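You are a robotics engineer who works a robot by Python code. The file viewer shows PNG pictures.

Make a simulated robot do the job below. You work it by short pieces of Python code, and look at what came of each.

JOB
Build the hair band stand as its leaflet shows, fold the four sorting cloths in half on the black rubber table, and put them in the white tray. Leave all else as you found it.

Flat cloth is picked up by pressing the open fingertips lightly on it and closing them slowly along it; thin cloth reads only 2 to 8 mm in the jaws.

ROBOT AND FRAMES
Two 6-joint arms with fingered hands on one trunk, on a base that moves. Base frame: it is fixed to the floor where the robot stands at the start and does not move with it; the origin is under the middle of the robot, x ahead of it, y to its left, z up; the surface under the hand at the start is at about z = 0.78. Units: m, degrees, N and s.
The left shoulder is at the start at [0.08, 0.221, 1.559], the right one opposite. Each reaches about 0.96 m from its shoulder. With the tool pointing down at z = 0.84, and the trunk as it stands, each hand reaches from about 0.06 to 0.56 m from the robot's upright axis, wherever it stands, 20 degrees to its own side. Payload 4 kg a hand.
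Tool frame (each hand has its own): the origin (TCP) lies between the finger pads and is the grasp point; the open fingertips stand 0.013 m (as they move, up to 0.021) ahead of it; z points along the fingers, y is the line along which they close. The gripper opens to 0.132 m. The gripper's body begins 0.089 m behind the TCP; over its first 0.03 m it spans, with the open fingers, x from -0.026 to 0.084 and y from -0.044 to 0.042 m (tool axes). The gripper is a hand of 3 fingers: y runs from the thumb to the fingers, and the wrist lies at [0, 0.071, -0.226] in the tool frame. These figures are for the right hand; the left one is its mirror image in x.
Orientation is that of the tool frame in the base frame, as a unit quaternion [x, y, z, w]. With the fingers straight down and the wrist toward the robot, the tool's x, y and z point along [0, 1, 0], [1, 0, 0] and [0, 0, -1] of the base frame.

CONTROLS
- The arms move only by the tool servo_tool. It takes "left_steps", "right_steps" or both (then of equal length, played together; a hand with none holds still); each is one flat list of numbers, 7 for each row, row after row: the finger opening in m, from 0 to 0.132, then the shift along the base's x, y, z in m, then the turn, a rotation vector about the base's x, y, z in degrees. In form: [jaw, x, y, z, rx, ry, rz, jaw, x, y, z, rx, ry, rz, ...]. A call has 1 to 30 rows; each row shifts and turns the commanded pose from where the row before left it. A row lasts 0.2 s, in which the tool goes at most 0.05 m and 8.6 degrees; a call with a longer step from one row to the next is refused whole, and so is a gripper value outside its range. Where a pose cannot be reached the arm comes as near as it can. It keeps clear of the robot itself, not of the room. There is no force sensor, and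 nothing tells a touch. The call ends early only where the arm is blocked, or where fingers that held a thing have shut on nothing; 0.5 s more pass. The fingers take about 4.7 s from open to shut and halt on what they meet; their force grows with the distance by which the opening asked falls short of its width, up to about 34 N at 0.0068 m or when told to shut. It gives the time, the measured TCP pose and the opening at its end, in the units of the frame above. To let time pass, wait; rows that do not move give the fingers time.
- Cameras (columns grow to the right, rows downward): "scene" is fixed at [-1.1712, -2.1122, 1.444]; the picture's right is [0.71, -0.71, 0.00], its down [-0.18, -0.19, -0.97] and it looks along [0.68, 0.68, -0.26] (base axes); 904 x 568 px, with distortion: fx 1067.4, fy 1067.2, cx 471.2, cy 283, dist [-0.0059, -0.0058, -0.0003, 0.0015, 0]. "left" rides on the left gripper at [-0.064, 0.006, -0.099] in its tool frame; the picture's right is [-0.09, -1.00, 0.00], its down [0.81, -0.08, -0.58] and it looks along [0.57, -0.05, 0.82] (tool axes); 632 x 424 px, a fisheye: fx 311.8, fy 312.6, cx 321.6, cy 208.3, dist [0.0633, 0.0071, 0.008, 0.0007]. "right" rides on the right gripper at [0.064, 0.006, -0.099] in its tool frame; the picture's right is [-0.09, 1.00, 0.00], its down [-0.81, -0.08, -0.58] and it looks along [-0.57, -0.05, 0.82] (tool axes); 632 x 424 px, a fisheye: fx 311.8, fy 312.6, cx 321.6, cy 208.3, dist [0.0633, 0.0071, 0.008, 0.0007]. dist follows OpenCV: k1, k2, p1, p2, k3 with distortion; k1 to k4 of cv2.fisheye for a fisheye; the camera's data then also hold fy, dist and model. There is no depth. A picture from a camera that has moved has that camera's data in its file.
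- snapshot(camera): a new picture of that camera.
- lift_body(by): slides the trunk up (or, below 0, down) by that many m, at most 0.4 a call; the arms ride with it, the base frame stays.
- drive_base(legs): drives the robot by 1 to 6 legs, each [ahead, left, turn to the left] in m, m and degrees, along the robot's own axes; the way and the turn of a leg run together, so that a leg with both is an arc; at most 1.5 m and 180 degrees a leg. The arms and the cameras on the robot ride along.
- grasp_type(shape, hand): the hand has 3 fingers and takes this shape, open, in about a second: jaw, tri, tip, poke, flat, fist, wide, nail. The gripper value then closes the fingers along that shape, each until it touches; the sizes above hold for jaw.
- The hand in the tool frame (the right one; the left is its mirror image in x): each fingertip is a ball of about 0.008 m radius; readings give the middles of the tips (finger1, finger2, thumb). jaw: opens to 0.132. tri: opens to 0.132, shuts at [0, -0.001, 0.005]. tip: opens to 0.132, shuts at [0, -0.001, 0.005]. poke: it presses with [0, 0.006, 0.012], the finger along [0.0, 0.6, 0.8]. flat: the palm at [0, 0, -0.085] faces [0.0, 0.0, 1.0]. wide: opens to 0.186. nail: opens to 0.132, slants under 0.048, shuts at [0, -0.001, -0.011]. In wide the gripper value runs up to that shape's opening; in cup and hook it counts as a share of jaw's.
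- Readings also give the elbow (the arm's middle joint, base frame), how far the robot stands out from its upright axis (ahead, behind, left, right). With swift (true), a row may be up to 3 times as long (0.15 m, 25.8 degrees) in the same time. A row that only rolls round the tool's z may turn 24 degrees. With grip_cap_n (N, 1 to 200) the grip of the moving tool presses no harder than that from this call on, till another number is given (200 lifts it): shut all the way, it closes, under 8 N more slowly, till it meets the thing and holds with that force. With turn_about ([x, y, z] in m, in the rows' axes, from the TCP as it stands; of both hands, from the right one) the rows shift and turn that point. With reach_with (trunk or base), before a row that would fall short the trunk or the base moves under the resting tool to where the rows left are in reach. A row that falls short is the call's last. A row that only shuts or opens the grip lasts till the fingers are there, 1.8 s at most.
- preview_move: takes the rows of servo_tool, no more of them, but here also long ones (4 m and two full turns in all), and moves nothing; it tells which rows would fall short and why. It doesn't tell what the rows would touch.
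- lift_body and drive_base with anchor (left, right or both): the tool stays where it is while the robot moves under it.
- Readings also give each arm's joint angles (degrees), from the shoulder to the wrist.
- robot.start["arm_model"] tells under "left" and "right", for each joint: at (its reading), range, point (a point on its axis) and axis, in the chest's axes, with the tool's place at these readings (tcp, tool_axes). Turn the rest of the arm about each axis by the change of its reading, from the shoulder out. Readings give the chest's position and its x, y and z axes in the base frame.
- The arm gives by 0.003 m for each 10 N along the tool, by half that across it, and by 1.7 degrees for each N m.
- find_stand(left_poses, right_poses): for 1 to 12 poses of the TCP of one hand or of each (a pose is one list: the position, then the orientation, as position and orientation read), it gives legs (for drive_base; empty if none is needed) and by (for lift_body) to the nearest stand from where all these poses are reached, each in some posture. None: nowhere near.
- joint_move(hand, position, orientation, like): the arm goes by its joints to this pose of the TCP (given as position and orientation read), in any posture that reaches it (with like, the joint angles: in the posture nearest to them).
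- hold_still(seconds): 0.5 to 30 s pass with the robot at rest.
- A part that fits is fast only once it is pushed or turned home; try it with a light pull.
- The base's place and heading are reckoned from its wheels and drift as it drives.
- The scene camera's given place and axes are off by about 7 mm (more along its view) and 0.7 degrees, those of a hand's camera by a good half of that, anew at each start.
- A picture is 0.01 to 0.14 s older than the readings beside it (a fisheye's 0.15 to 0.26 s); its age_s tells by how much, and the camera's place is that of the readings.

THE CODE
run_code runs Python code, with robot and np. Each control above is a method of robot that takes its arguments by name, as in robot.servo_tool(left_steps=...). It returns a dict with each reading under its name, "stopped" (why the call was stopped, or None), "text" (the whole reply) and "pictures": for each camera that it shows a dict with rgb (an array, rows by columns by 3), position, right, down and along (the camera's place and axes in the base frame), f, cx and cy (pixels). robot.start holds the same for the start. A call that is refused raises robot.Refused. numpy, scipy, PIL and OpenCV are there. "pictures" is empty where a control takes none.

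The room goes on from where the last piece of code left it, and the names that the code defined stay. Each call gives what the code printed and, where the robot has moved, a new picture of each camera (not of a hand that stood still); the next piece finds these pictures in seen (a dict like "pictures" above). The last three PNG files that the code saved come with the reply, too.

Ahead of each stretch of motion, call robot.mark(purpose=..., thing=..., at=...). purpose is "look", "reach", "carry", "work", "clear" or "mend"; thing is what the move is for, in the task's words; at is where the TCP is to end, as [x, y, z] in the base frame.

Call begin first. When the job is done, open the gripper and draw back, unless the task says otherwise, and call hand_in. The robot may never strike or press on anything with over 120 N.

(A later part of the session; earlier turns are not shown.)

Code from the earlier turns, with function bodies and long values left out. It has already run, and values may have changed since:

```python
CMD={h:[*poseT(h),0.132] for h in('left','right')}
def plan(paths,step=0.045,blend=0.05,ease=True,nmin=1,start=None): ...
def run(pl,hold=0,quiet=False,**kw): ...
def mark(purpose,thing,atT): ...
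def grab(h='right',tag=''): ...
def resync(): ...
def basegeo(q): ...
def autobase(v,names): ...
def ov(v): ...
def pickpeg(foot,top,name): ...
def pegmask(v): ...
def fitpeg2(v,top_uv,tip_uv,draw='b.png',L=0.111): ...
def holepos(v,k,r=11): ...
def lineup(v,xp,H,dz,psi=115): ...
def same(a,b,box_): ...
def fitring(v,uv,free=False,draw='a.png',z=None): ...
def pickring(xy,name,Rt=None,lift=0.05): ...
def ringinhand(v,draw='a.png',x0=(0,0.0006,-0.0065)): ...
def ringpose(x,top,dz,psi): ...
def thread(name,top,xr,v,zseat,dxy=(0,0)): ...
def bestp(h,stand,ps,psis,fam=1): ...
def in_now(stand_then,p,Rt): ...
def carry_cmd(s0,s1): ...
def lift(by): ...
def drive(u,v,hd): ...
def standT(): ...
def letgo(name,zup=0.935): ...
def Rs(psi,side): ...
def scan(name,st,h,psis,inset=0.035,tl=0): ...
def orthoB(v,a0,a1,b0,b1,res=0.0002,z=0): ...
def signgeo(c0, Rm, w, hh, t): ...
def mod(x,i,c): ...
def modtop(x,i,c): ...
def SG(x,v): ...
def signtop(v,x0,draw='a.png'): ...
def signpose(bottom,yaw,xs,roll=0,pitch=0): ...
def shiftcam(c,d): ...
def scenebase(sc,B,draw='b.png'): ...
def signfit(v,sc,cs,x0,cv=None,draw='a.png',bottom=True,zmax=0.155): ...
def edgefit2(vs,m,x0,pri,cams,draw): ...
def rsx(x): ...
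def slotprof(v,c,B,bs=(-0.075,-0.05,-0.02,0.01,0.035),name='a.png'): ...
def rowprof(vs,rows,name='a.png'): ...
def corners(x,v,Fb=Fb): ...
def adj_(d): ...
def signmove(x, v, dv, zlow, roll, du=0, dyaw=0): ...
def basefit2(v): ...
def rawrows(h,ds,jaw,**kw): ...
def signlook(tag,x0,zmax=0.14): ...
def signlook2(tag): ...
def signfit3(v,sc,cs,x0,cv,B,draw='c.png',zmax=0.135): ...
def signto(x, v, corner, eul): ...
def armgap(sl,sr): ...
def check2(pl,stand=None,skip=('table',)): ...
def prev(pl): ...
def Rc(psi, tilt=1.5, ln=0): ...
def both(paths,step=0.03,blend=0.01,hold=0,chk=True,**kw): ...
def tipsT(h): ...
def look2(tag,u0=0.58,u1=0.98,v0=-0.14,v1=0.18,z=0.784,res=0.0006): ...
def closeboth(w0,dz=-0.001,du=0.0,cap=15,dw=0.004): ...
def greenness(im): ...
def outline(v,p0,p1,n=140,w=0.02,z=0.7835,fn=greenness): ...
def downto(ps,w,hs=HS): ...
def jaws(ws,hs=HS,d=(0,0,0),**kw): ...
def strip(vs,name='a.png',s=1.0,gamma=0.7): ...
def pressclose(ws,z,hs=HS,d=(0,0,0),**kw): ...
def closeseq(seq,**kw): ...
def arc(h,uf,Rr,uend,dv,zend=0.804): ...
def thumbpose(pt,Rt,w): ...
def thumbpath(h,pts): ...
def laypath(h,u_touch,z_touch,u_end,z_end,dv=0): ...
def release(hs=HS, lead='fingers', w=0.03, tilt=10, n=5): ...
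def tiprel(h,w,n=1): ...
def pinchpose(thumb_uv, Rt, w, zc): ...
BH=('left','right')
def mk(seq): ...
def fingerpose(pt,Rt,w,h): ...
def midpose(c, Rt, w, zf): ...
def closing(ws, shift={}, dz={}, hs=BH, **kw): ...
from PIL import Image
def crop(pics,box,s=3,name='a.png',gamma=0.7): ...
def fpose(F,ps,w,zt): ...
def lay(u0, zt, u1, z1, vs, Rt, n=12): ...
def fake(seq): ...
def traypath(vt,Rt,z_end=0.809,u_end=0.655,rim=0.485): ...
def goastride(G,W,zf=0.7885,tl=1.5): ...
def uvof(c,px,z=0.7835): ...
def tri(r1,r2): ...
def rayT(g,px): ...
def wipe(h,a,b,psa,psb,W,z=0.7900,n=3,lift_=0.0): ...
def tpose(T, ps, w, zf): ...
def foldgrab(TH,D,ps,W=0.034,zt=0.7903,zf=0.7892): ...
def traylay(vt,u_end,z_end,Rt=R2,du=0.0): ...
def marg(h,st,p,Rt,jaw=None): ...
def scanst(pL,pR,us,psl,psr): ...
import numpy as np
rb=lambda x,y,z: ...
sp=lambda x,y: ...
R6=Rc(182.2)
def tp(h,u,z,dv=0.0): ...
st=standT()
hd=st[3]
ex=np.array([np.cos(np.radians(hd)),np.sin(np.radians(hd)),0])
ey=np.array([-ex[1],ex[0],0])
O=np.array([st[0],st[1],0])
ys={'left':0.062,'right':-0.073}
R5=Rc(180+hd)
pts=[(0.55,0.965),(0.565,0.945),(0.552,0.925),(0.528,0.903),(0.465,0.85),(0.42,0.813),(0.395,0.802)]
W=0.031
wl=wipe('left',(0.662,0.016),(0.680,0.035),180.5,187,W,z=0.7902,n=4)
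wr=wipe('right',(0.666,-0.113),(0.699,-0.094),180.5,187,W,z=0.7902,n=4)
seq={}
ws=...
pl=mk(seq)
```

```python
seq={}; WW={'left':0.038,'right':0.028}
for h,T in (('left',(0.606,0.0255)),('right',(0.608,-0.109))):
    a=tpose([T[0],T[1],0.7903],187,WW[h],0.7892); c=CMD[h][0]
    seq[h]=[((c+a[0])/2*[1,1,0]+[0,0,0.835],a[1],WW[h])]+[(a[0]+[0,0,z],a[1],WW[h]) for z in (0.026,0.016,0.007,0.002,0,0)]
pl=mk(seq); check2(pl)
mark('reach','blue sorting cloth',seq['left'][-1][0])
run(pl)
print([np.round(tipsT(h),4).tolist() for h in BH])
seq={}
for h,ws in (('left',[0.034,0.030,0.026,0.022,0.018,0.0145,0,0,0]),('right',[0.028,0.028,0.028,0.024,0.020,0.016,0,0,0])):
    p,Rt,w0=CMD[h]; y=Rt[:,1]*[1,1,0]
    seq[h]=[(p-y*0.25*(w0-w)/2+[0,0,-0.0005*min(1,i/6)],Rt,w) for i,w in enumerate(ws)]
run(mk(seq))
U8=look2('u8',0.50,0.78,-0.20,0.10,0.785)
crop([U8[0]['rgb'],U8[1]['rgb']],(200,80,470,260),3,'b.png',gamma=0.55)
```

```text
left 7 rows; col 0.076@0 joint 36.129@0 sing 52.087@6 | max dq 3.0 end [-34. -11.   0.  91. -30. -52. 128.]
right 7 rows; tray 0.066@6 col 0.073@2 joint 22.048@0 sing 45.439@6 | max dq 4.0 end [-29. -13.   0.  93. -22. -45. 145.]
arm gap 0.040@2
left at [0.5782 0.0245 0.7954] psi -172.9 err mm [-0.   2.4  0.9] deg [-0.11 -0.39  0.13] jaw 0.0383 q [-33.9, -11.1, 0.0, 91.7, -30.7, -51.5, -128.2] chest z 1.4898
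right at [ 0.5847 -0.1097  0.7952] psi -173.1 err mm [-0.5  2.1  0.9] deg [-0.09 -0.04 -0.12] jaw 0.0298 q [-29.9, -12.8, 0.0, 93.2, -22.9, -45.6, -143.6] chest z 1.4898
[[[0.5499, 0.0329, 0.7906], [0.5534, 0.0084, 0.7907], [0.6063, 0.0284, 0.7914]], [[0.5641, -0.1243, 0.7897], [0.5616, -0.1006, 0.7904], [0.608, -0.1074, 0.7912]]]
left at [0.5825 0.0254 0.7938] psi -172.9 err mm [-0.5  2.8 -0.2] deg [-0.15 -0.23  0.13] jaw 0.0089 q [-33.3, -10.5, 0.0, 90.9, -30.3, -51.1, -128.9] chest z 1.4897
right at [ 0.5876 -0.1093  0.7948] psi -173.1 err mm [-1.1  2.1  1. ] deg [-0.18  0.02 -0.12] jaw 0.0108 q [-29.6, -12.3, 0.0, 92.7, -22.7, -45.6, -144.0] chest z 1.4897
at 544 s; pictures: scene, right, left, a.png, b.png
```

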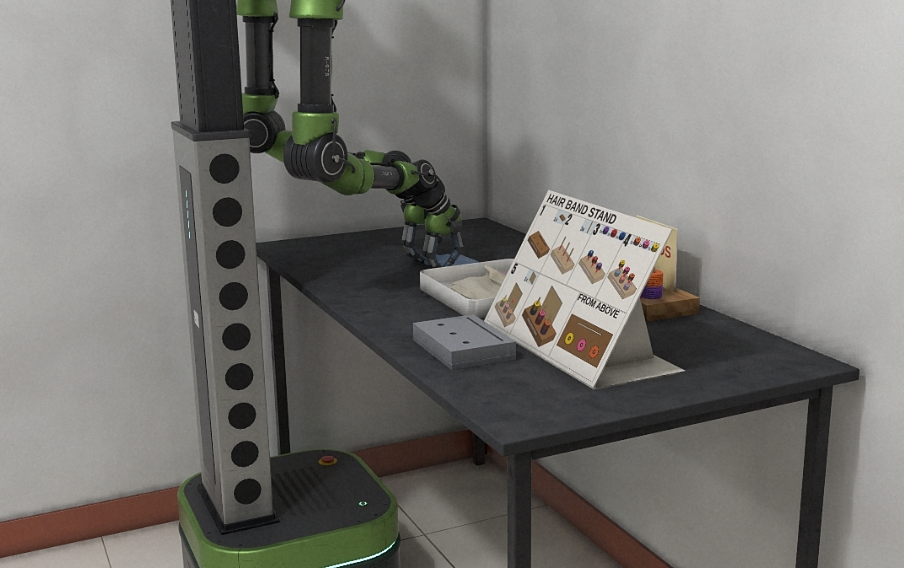

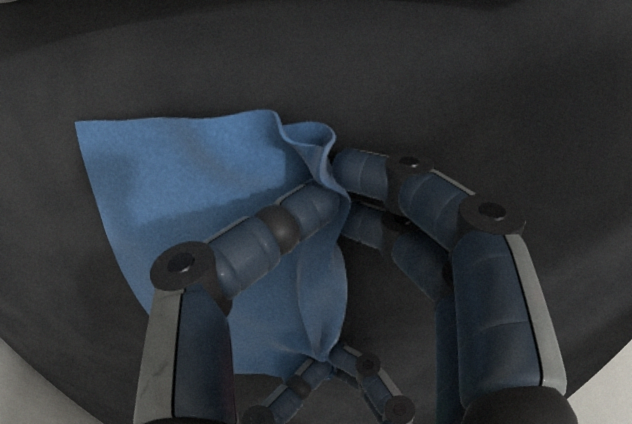

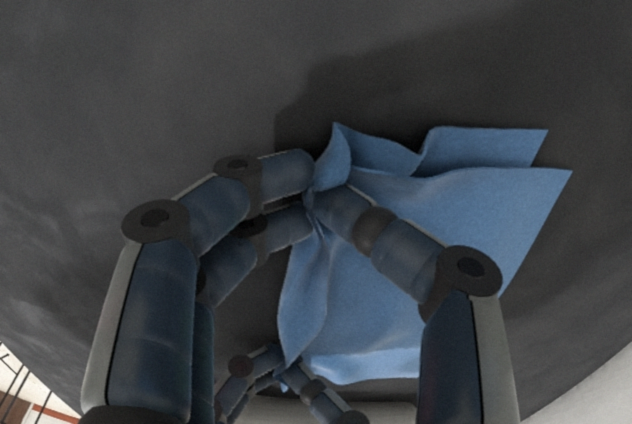

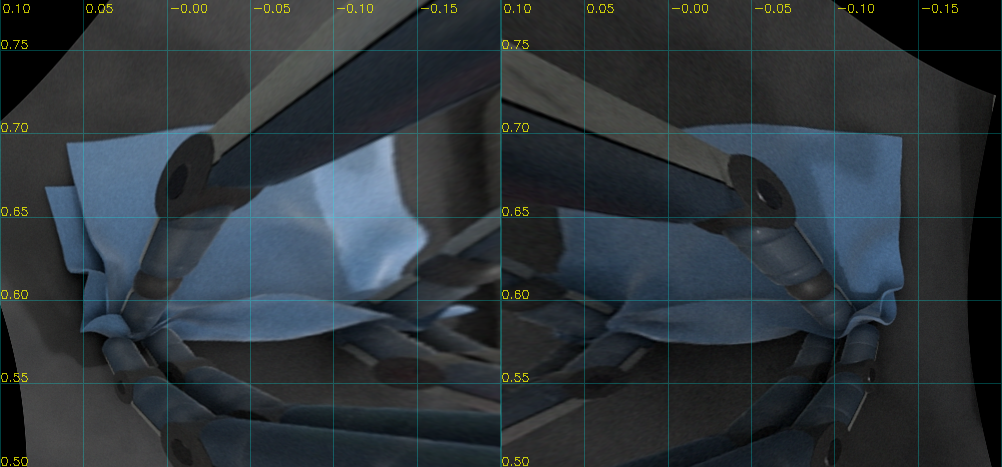

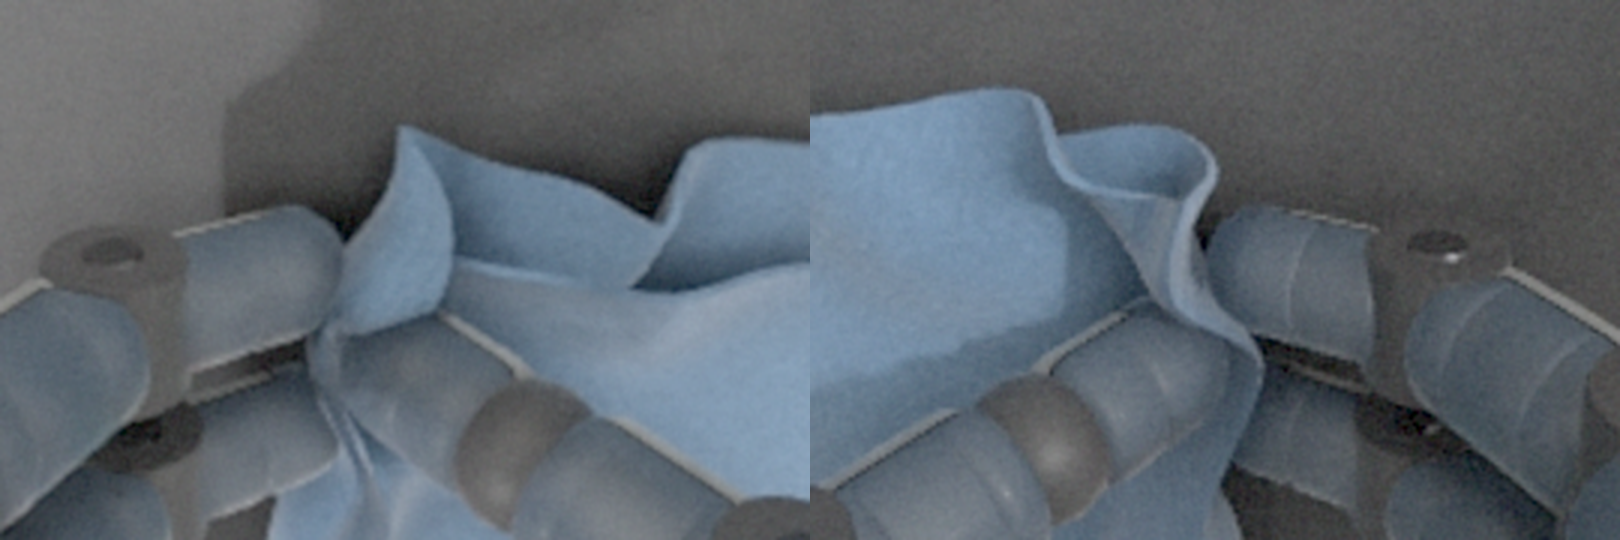

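```python
ys={'left':0.064,'right':-0.071}
mark('carry','blue sorting cloth',rb(0.36,ys['left'],0.98))
pl=plan({h:[(CMD[h][0]+ex*0.002+[0,0,0.03],CMD[h][1],0.0),(rb(0.405,ys[h],0.90),Rc(184),0.0),(rb(0.36,ys[h],0.98),R5,0.0)] for h in BH},step=0.022)
check2(pl); prev(pl)
run(pl,hold=2)
GS=grab('scene','h7')
crop([GS['rgb']],(370,160,470,270),7,'a.png',gamma=0.8)
```

```text
left 11 rows; col 0.076@7 joint 20.279@11 sing 51.734@0 | max dq 4.0 end [-37. -15.   0. 127. -22. -80. 145.]
right 11 rows; tray 0.066@0 col 0.073@4 joint 19.024@11 sing 45.285@0 | max dq 4.0 end [-34. -17.   0. 128. -21. -79. 148.]
arm gap 0.040@1
left at [0.541  0.0248 0.9799] psi -177.4 err mm [-0.4  2.6 -0.1] deg [-0.11 -0.13  0.14] jaw 0.0068 q [-36.5, -15.8, 0.0, 127.1, -22.2, -79.4, -145.5] chest z 1.4897
right at [ 0.5469 -0.1109  0.9796] psi -177.4 err mm [-0.4  1.8 -0.4] deg [0.02 0.06 0.14] jaw 0.0098 q [-34.3, -16.8, 0.0, 127.9, -20.9, -78.6, -147.7] chest z 1.4897
at 547 s; pictures: scene, right, left, a.png
```

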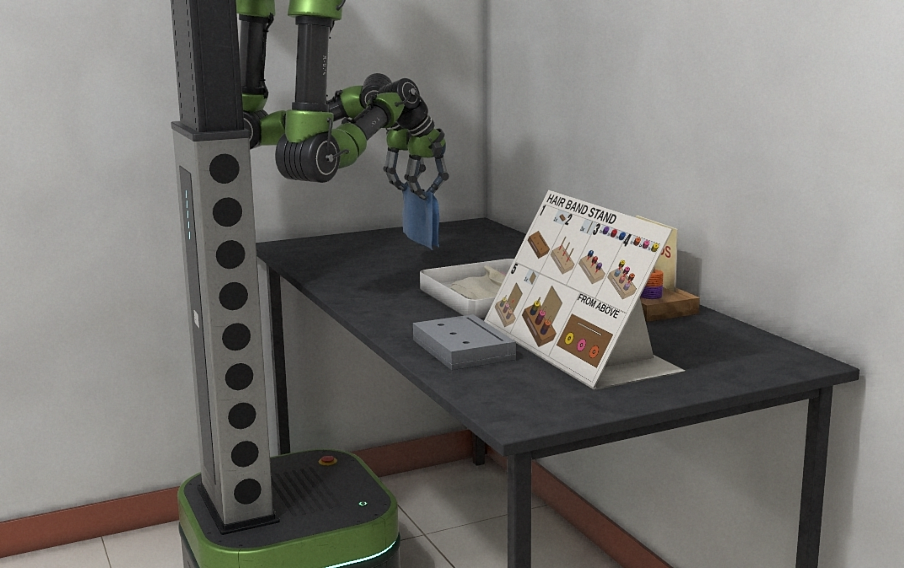

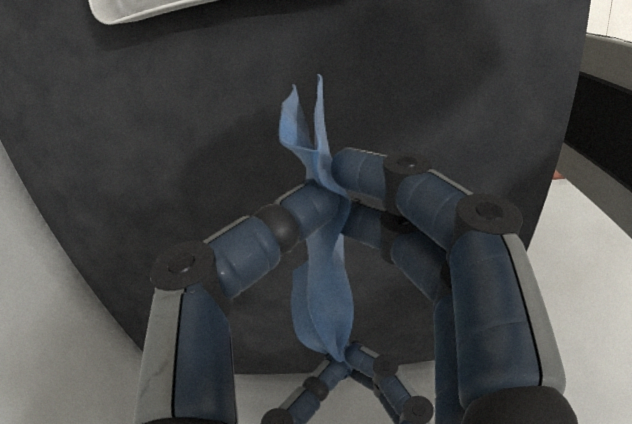

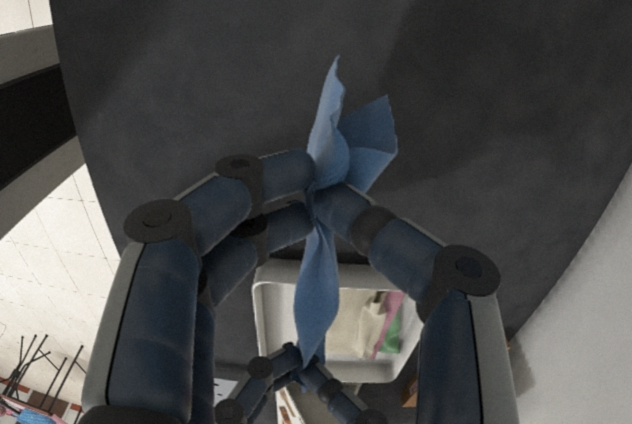

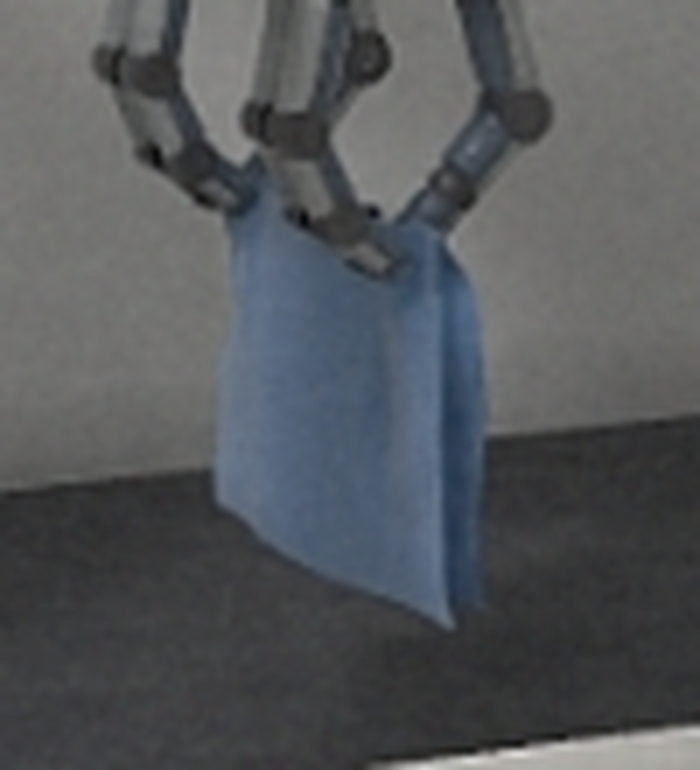

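```python
mark('carry','blue sorting cloth',[0.435,-0.25,0.98])
drive(0.078,-0.332,2); resync()
print(standT(),[np.round(CMD[h][0],4) for h in BH],[CMD[h][2] for h in BH])
B0=look2('t12',0.44,0.80,-0.53,-0.15,0.825)
B0b=look2('t12b',0.50,0.76,-0.48,-0.19,0.803)
crop([B0[0]['rgb']],(380,40,632,300),3,'b.png'); crop([B0[1]['rgb']],(20,20,270,290),3,'c.png')
```

```text
drive None [ 0.0776 -0.3348  1.4897  2.6   ]
right at [ 0.4419 -0.3907  0.9799] psi -177.1 err mm [-0.1  3.5 -0.1] deg [0.09 0.15 0.29] jaw 0.0098 q [-34.4, -16.8, 0.0, 127.9, -20.9, -78.7, -147.6] chest z 1.4897
left at [ 0.4357 -0.2553  0.9799] psi -177.2 err mm [-0.2  4.  -0.1] deg [ 0.05 -0.1   0.2 ] jaw 0.0068 q [-36.5, -15.8, 0.0, 127.1, -22.2, -79.4, -145.5] chest z 1.4897
(0.07762834921609298, -0.3348466279170515, 1.4897, 2.599999999999998) [array([ 0.4357, -0.2553,  0.9799]), array([ 0.4419, -0.3907,  0.9799])] [np.float64(0.0), np.float64(0.0)]
at 551 s; pictures: scene, right, left, a.png, b.png, c.png
```

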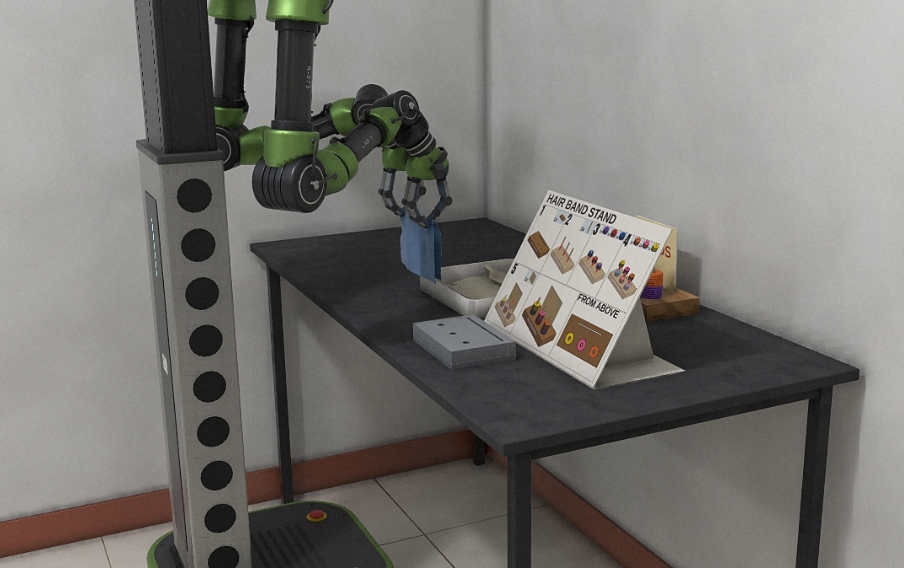

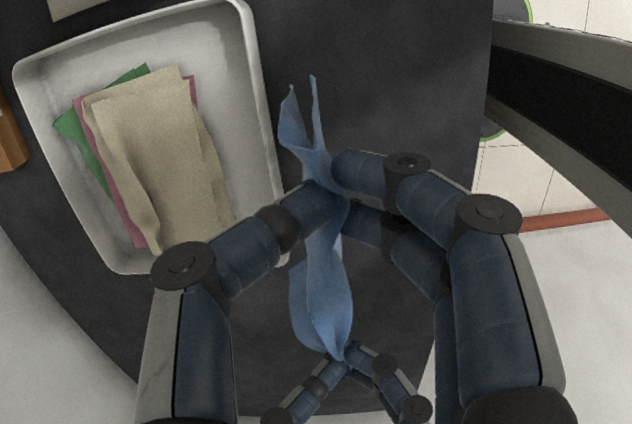

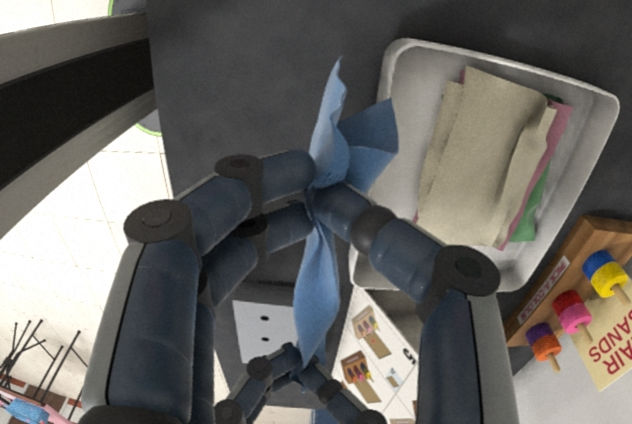

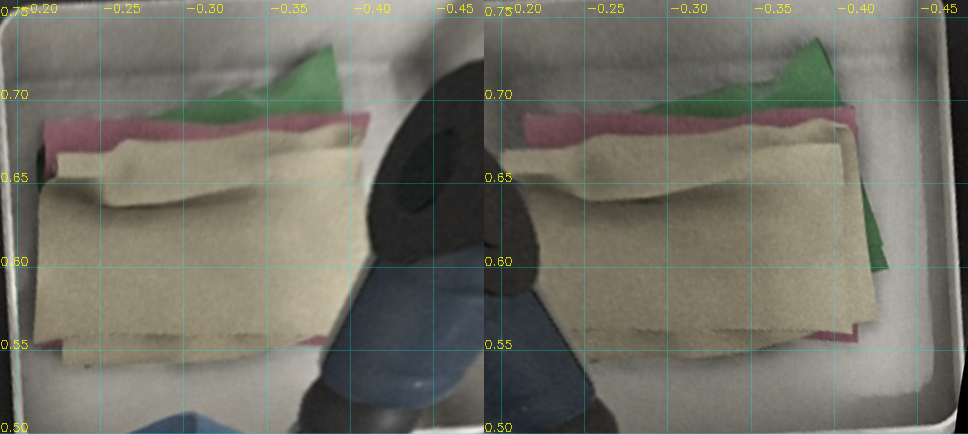

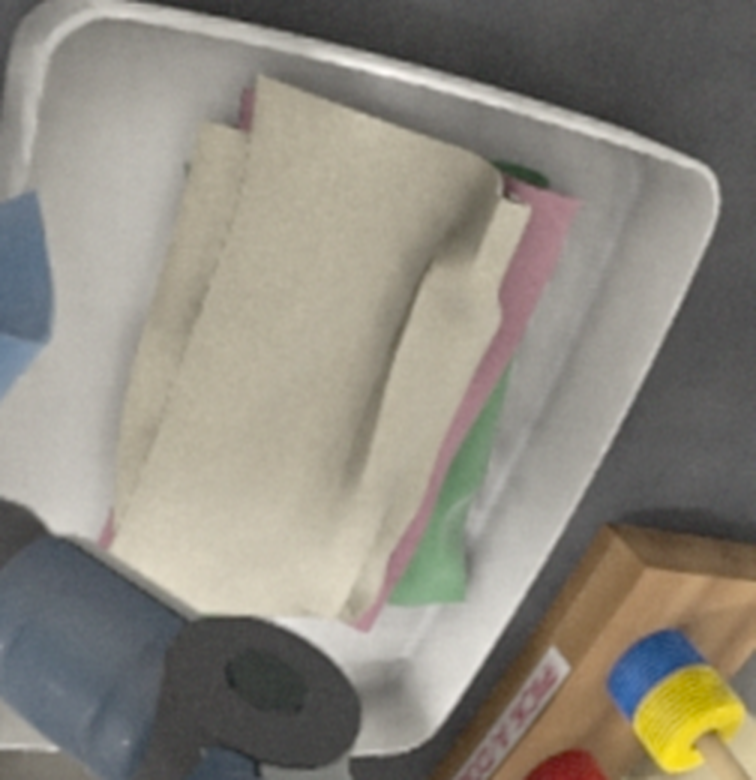

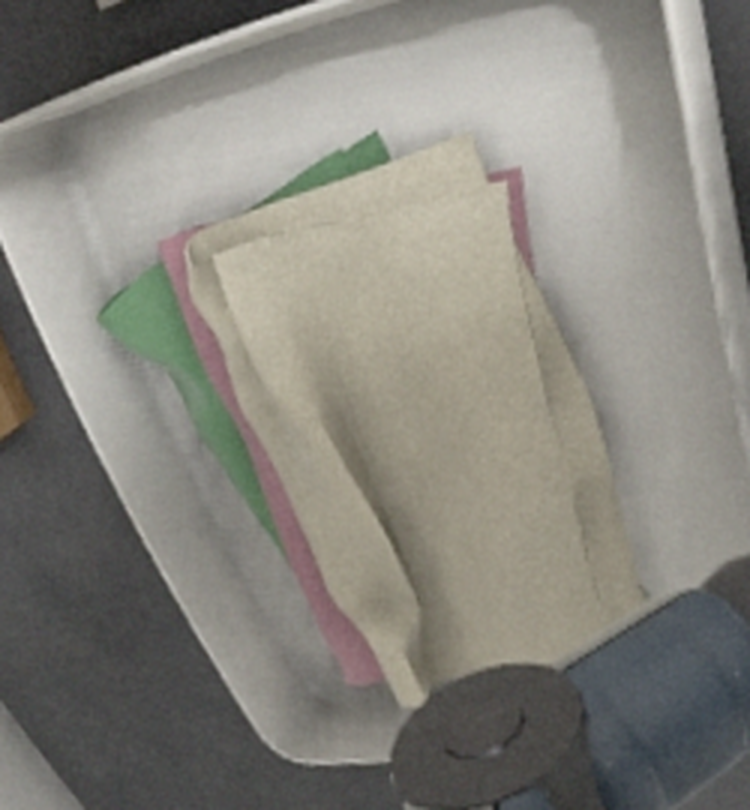

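```python
R6=Rc(182.4)
def tp(h,u,z,dv=0.0):
    return np.array([u+(0.005 if h=='right' else 0),(-0.2535 if h=='left' else -0.3885)+(u-0.6)*0.04+dv,z])
pts=[(0.418,0.95),(0.43,0.918),(0.495,0.897),(0.55,0.868),(0.605,0.838),(0.655,0.825)]
pl=plan({h:[(tp(h,*p),R6,0.0) for p in pts] for h in BH},step=0.018); check2(pl); prev(pl)
mark('carry','blue sorting cloth',tp('left',0.655,0.825))
run(pl,hold=2)
B1=look2('t13',0.46,0.76,-0.5,-0.18,0.808)
```

```text
left 19 rows; tray -0.016@19 col 0.076@7 joint 19.960@0 reach 0.084@19 sing 47.055@19 | max dq 4.0 end [-21.  15.   0.  68. -17. -47. 152.]
right 19 rows; leaflet 0.037@15 tray -0.016@19 base 0.094@19 col 0.073@7 joint 17.448@19 reach 0.090@19 sing 47.026@19 | max dq 4.0 end [-18.  13.   0.  69. -16. -47. 155.]
arm gap 0.041@19
left at [ 0.6549 -0.2501  0.8249] psi -177.6 err mm [-0.1  1.2 -0.1] deg [-0.05 -0.03 -0.01] jaw 0.0068 q [-20.9, 14.1, 0.0, 68.5, -17.4, -47.2, -151.6] chest z 1.4897
right at [ 0.66   -0.385   0.8249] psi -177.6 err mm [-0.   1.3 -0.1] deg [-0.21 -0.06 -0.01] jaw 0.0098 q [-18.4, 12.5, 0.0, 70.6, -16.1, -47.1, -154.2] chest z 1.4897
at 556 s; pictures: scene, right, left, a.png
```

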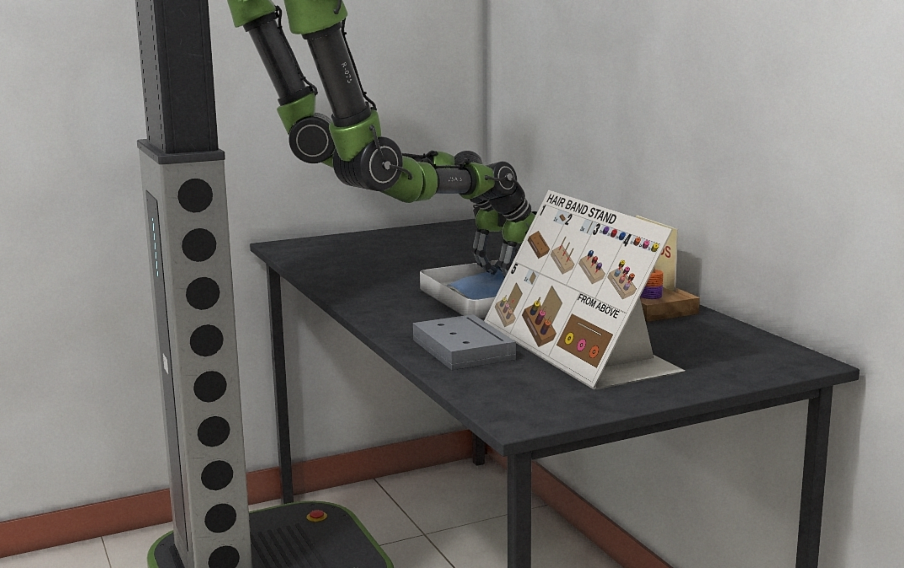

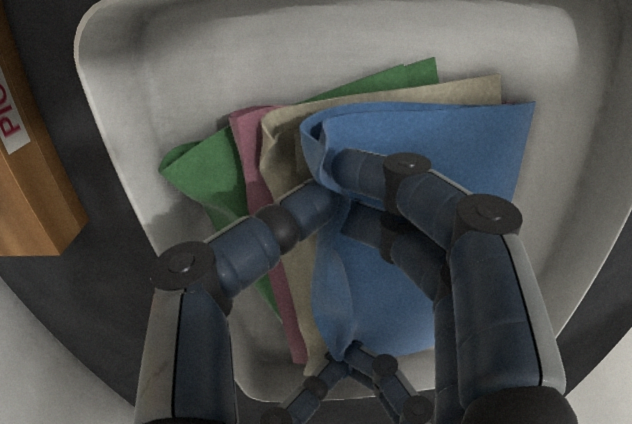

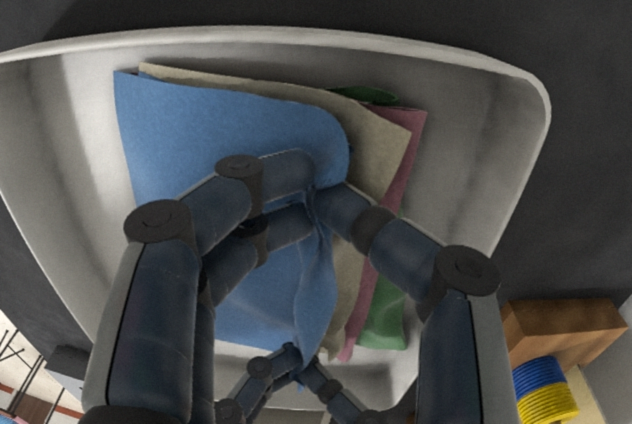

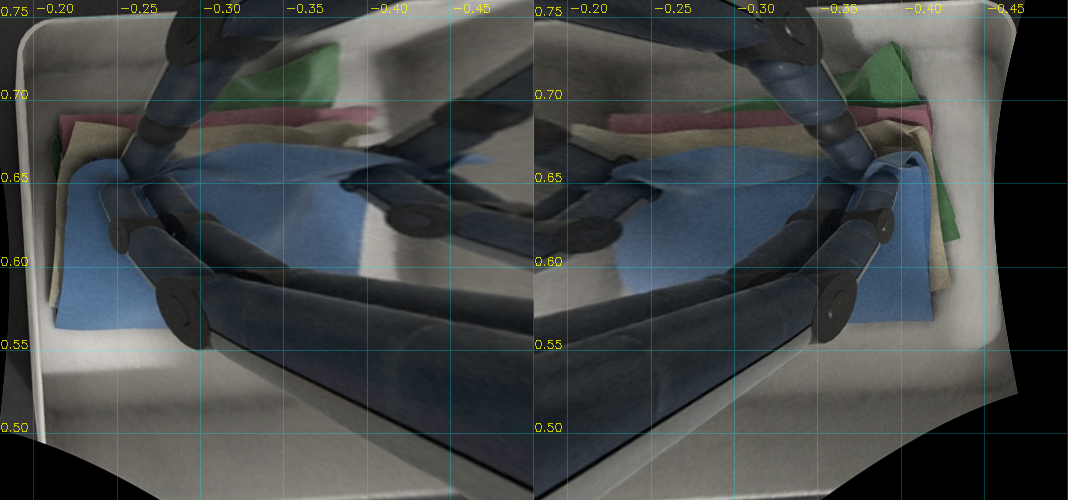

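```python
a=np.mean([robot.snapshot(camera='left')['pictures']['left']['rgb'].astype(float) for _ in range(3)],0)
b=np.mean([robot.snapshot(camera='right')['pictures']['right']['rgb'].astype(float) for _ in range(3)],0)
def stretch(im,box,s,name):
    x=im[box[1]:box[3],box[0]:box[2]]; lo,hi=np.percentile(x,1),np.percentile(x,99)
    x=np.clip((x-lo)/(hi-lo),0,1)**0.8
    I=Image.fromarray((x*255).astype('uint8')); I.resize((I.width*s,I.height*s),Image.LANCZOS).save(name)
stretch(a,(100,50,370,230),4,'a.png'); stretch(b,(285,60,555,240),4,'b.png')
```

```text
at 556 s; pictures: a.png, b.png
```

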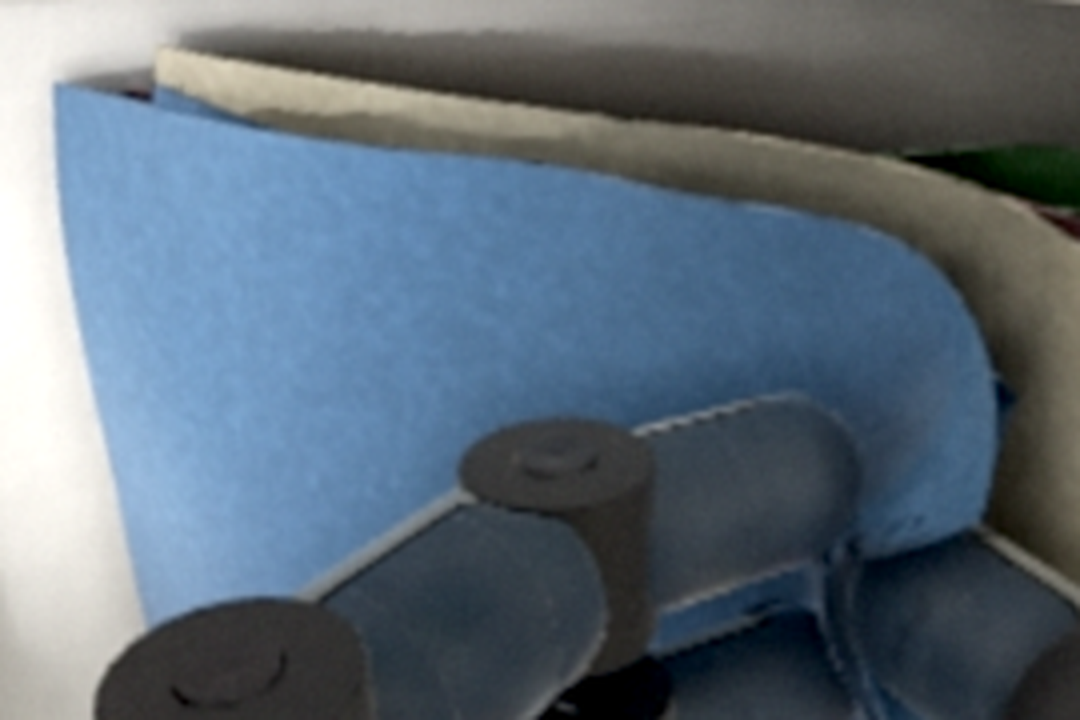

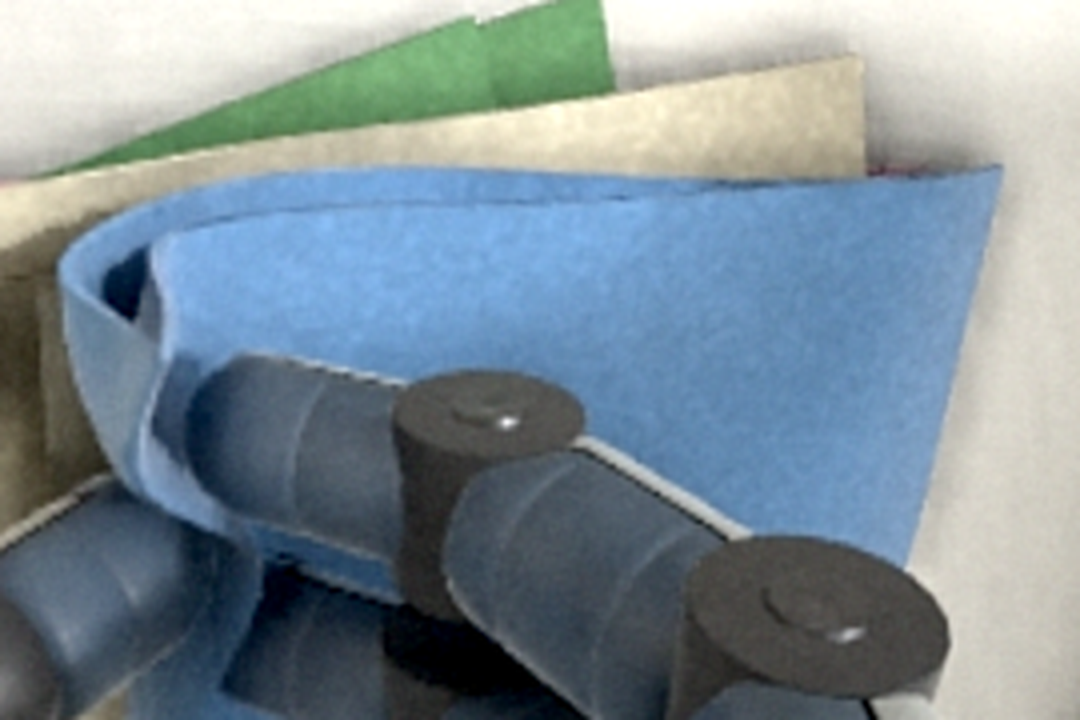

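```python
mark('clear','blue sorting cloth',tp('left',0.54,0.96))
run(release(lead='thumb',w=0.028,tilt=8))
ws={h:[(CMD[h][0]+[0.010,0,0.014],CMD[h][1],0.028),(CMD[h][0]+[0.013,0,0.05],R6,0.034),(tp(h,0.60,0.93,0.003),R6,0.055),(tp(h,0.54,0.96,0.006),R6,0.075)] for h in BH}
pl=plan(ws,step=0.022); check2(pl); prev(pl)
run(pl,hold=3)
B2=look2('t14',0.46,0.76,-0.5,-0.18,0.805)
crop([B2[0]['rgb']],(180,20,600,340),2,'b.png'); crop([B2[1]['rgb']],(40,0,460,320),2,'c.png')
```

```text
left at [ 0.6698 -0.2488  0.8272] psi -177.6 err mm [ 0.5  1.9 -0.6] deg [-0.28 -0.03 -0.05] jaw 0.0286 q [-21.4, 11.7, 0.0, 70.2, -23.8, -39.7, -146.3] chest z 1.4897
right at [ 0.6741 -0.3838  0.8276] psi -177.6 err mm [-0.2  1.9 -0.2] deg [-0.06  0.1  -0.04] jaw 0.0292 q [-19.0, 10.3, 0.0, 72.2, -22.1, -39.8, -149.0] chest z 1.4897
left 12 rows; tray -0.015@0 col 0.098@12 joint 16.080@6 reach 0.091@0 sing 40.141@0 | max dq 6.0 end [-26.  -3.   0. 112. -17. -74. 154.]
right 12 rows; leaflet 0.040@6 tray -0.015@0 base 0.088@1 r1 0.095@2 col 0.096@12 joint 13.748@5 reach 0.097@0 sing 39.711@0 | max dq 6.0 end [-25.  -4.   0. 113. -16. -74. 155.]
arm gap 0.041@10
left at [ 0.5401 -0.2482  0.9597] psi -177.6 err mm [ 0.1  1.7 -0.3] deg [ 0.02  0.06 -0.01] jaw 0.0745 q [-26.3, -3.0, 0.0, 111.8, -16.5, -73.8, -154.4] chest z 1.4897
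right at [ 0.5452 -0.3836  0.9598] psi -177.7 err mm [ 0.2  1.3 -0.2] deg [-0.11 -0.13 -0.08] jaw 0.0737 q [-25.3, -3.6, 0.0, 112.5, -16.4, -73.8, -154.8] chest z 1.4897
at 561 s; pictures: scene, right, left, a.png, b.png, c.png
```

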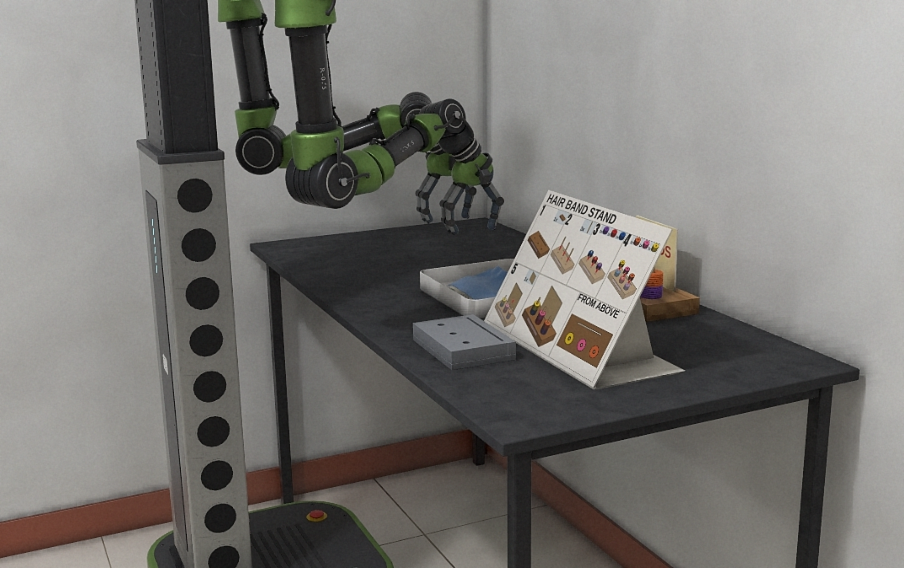

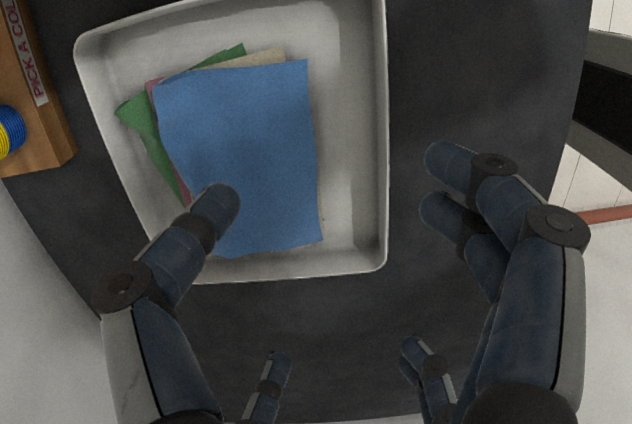

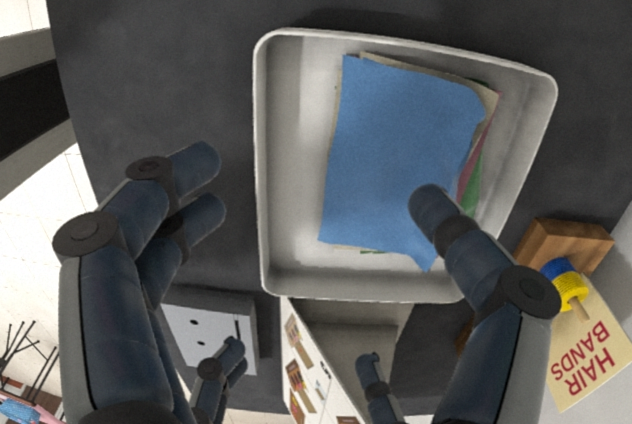

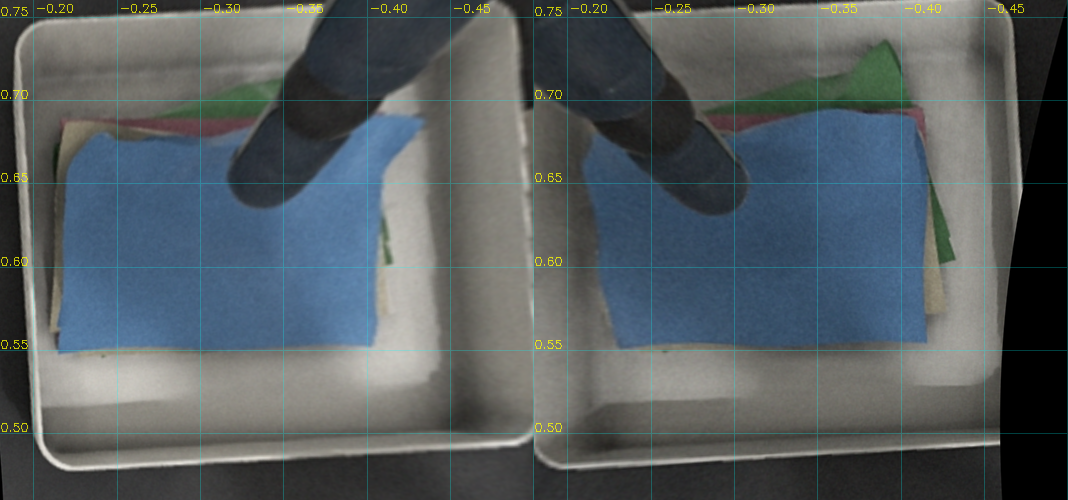

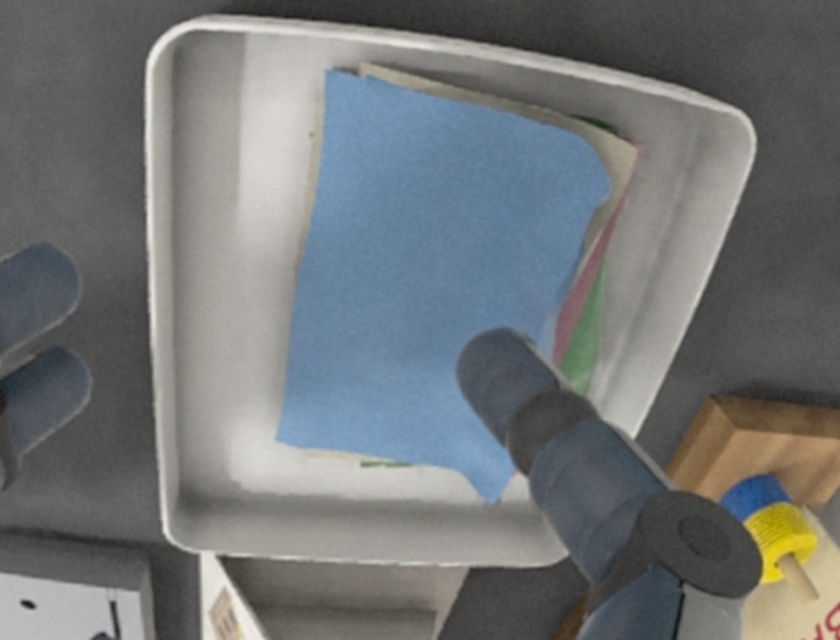

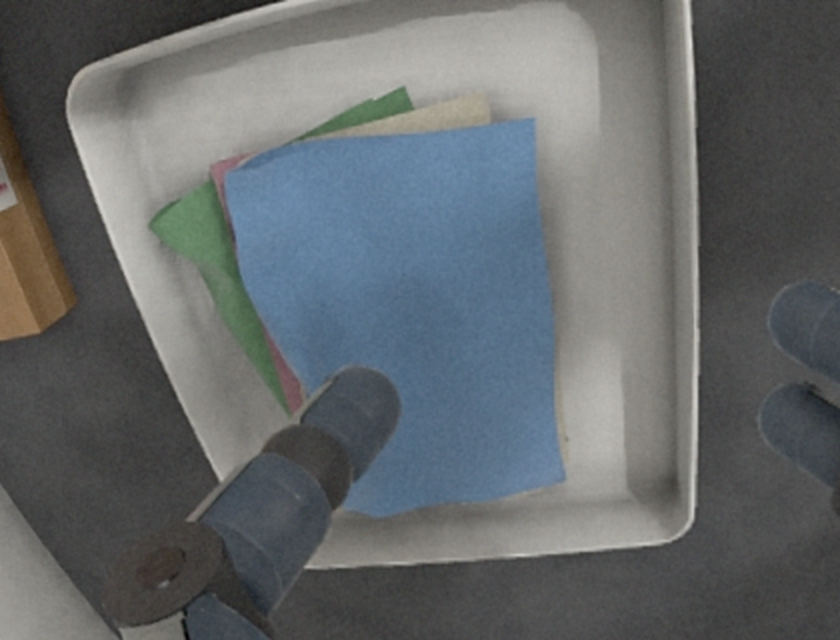

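```python
pl=plan({h:[(tp(h,0.42,1.0,0.035),R6,0.105)] for h in BH},step=0.025); check2(pl); prev(pl)
mark('clear','white tray',tp('left',0.42,1.0,0.035))
run(pl,hold=2)
GS=grab('scene','end'); GL=grab('left','end'); GR=grab('right','end')
s0=robot.start['pictures']['scene']['rgb']
crop([s0,GS['rgb']],(400,175,720,400),3,'a.png',gamma=0.85)
crop([GL['rgb']],(340,20,632,424),3,'b.png',gamma=0.85)
```

```text
left 7 rows; col 0.074@5 joint 13.439@7 sing 74.172@0 | max dq 4.0 end [-33. -20.   0. 134. -20. -81. 150.]
right 7 rows; col 0.078@4 joint 16.852@0 sing 73.952@0 | max dq 3.0 end [-42. -15.   0. 130. -25. -85. 142.]
arm gap 0.041@7
left at [ 0.4206 -0.2234  1.0002] psi -177.6 err mm [0.6 2.3 0.2] deg [-0.11 -0.13 -0.01] jaw 0.1054 q [-32.3, -19.7, 0.0, 133.6, -19.6, -80.3, -150.5] chest z 1.4897
right at [ 0.4256 -0.3592  1.0001] psi -177.7 err mm [0.6 1.5 0.1] deg [-0.11 -0.13 -0.08] jaw 0.1052 q [-42.0, -14.6, 0.0, 129.7, -25.1, -85.1, -142.2] chest z 1.4897
at 563 s; pictures: scene, right, left, a.png, b.png
```

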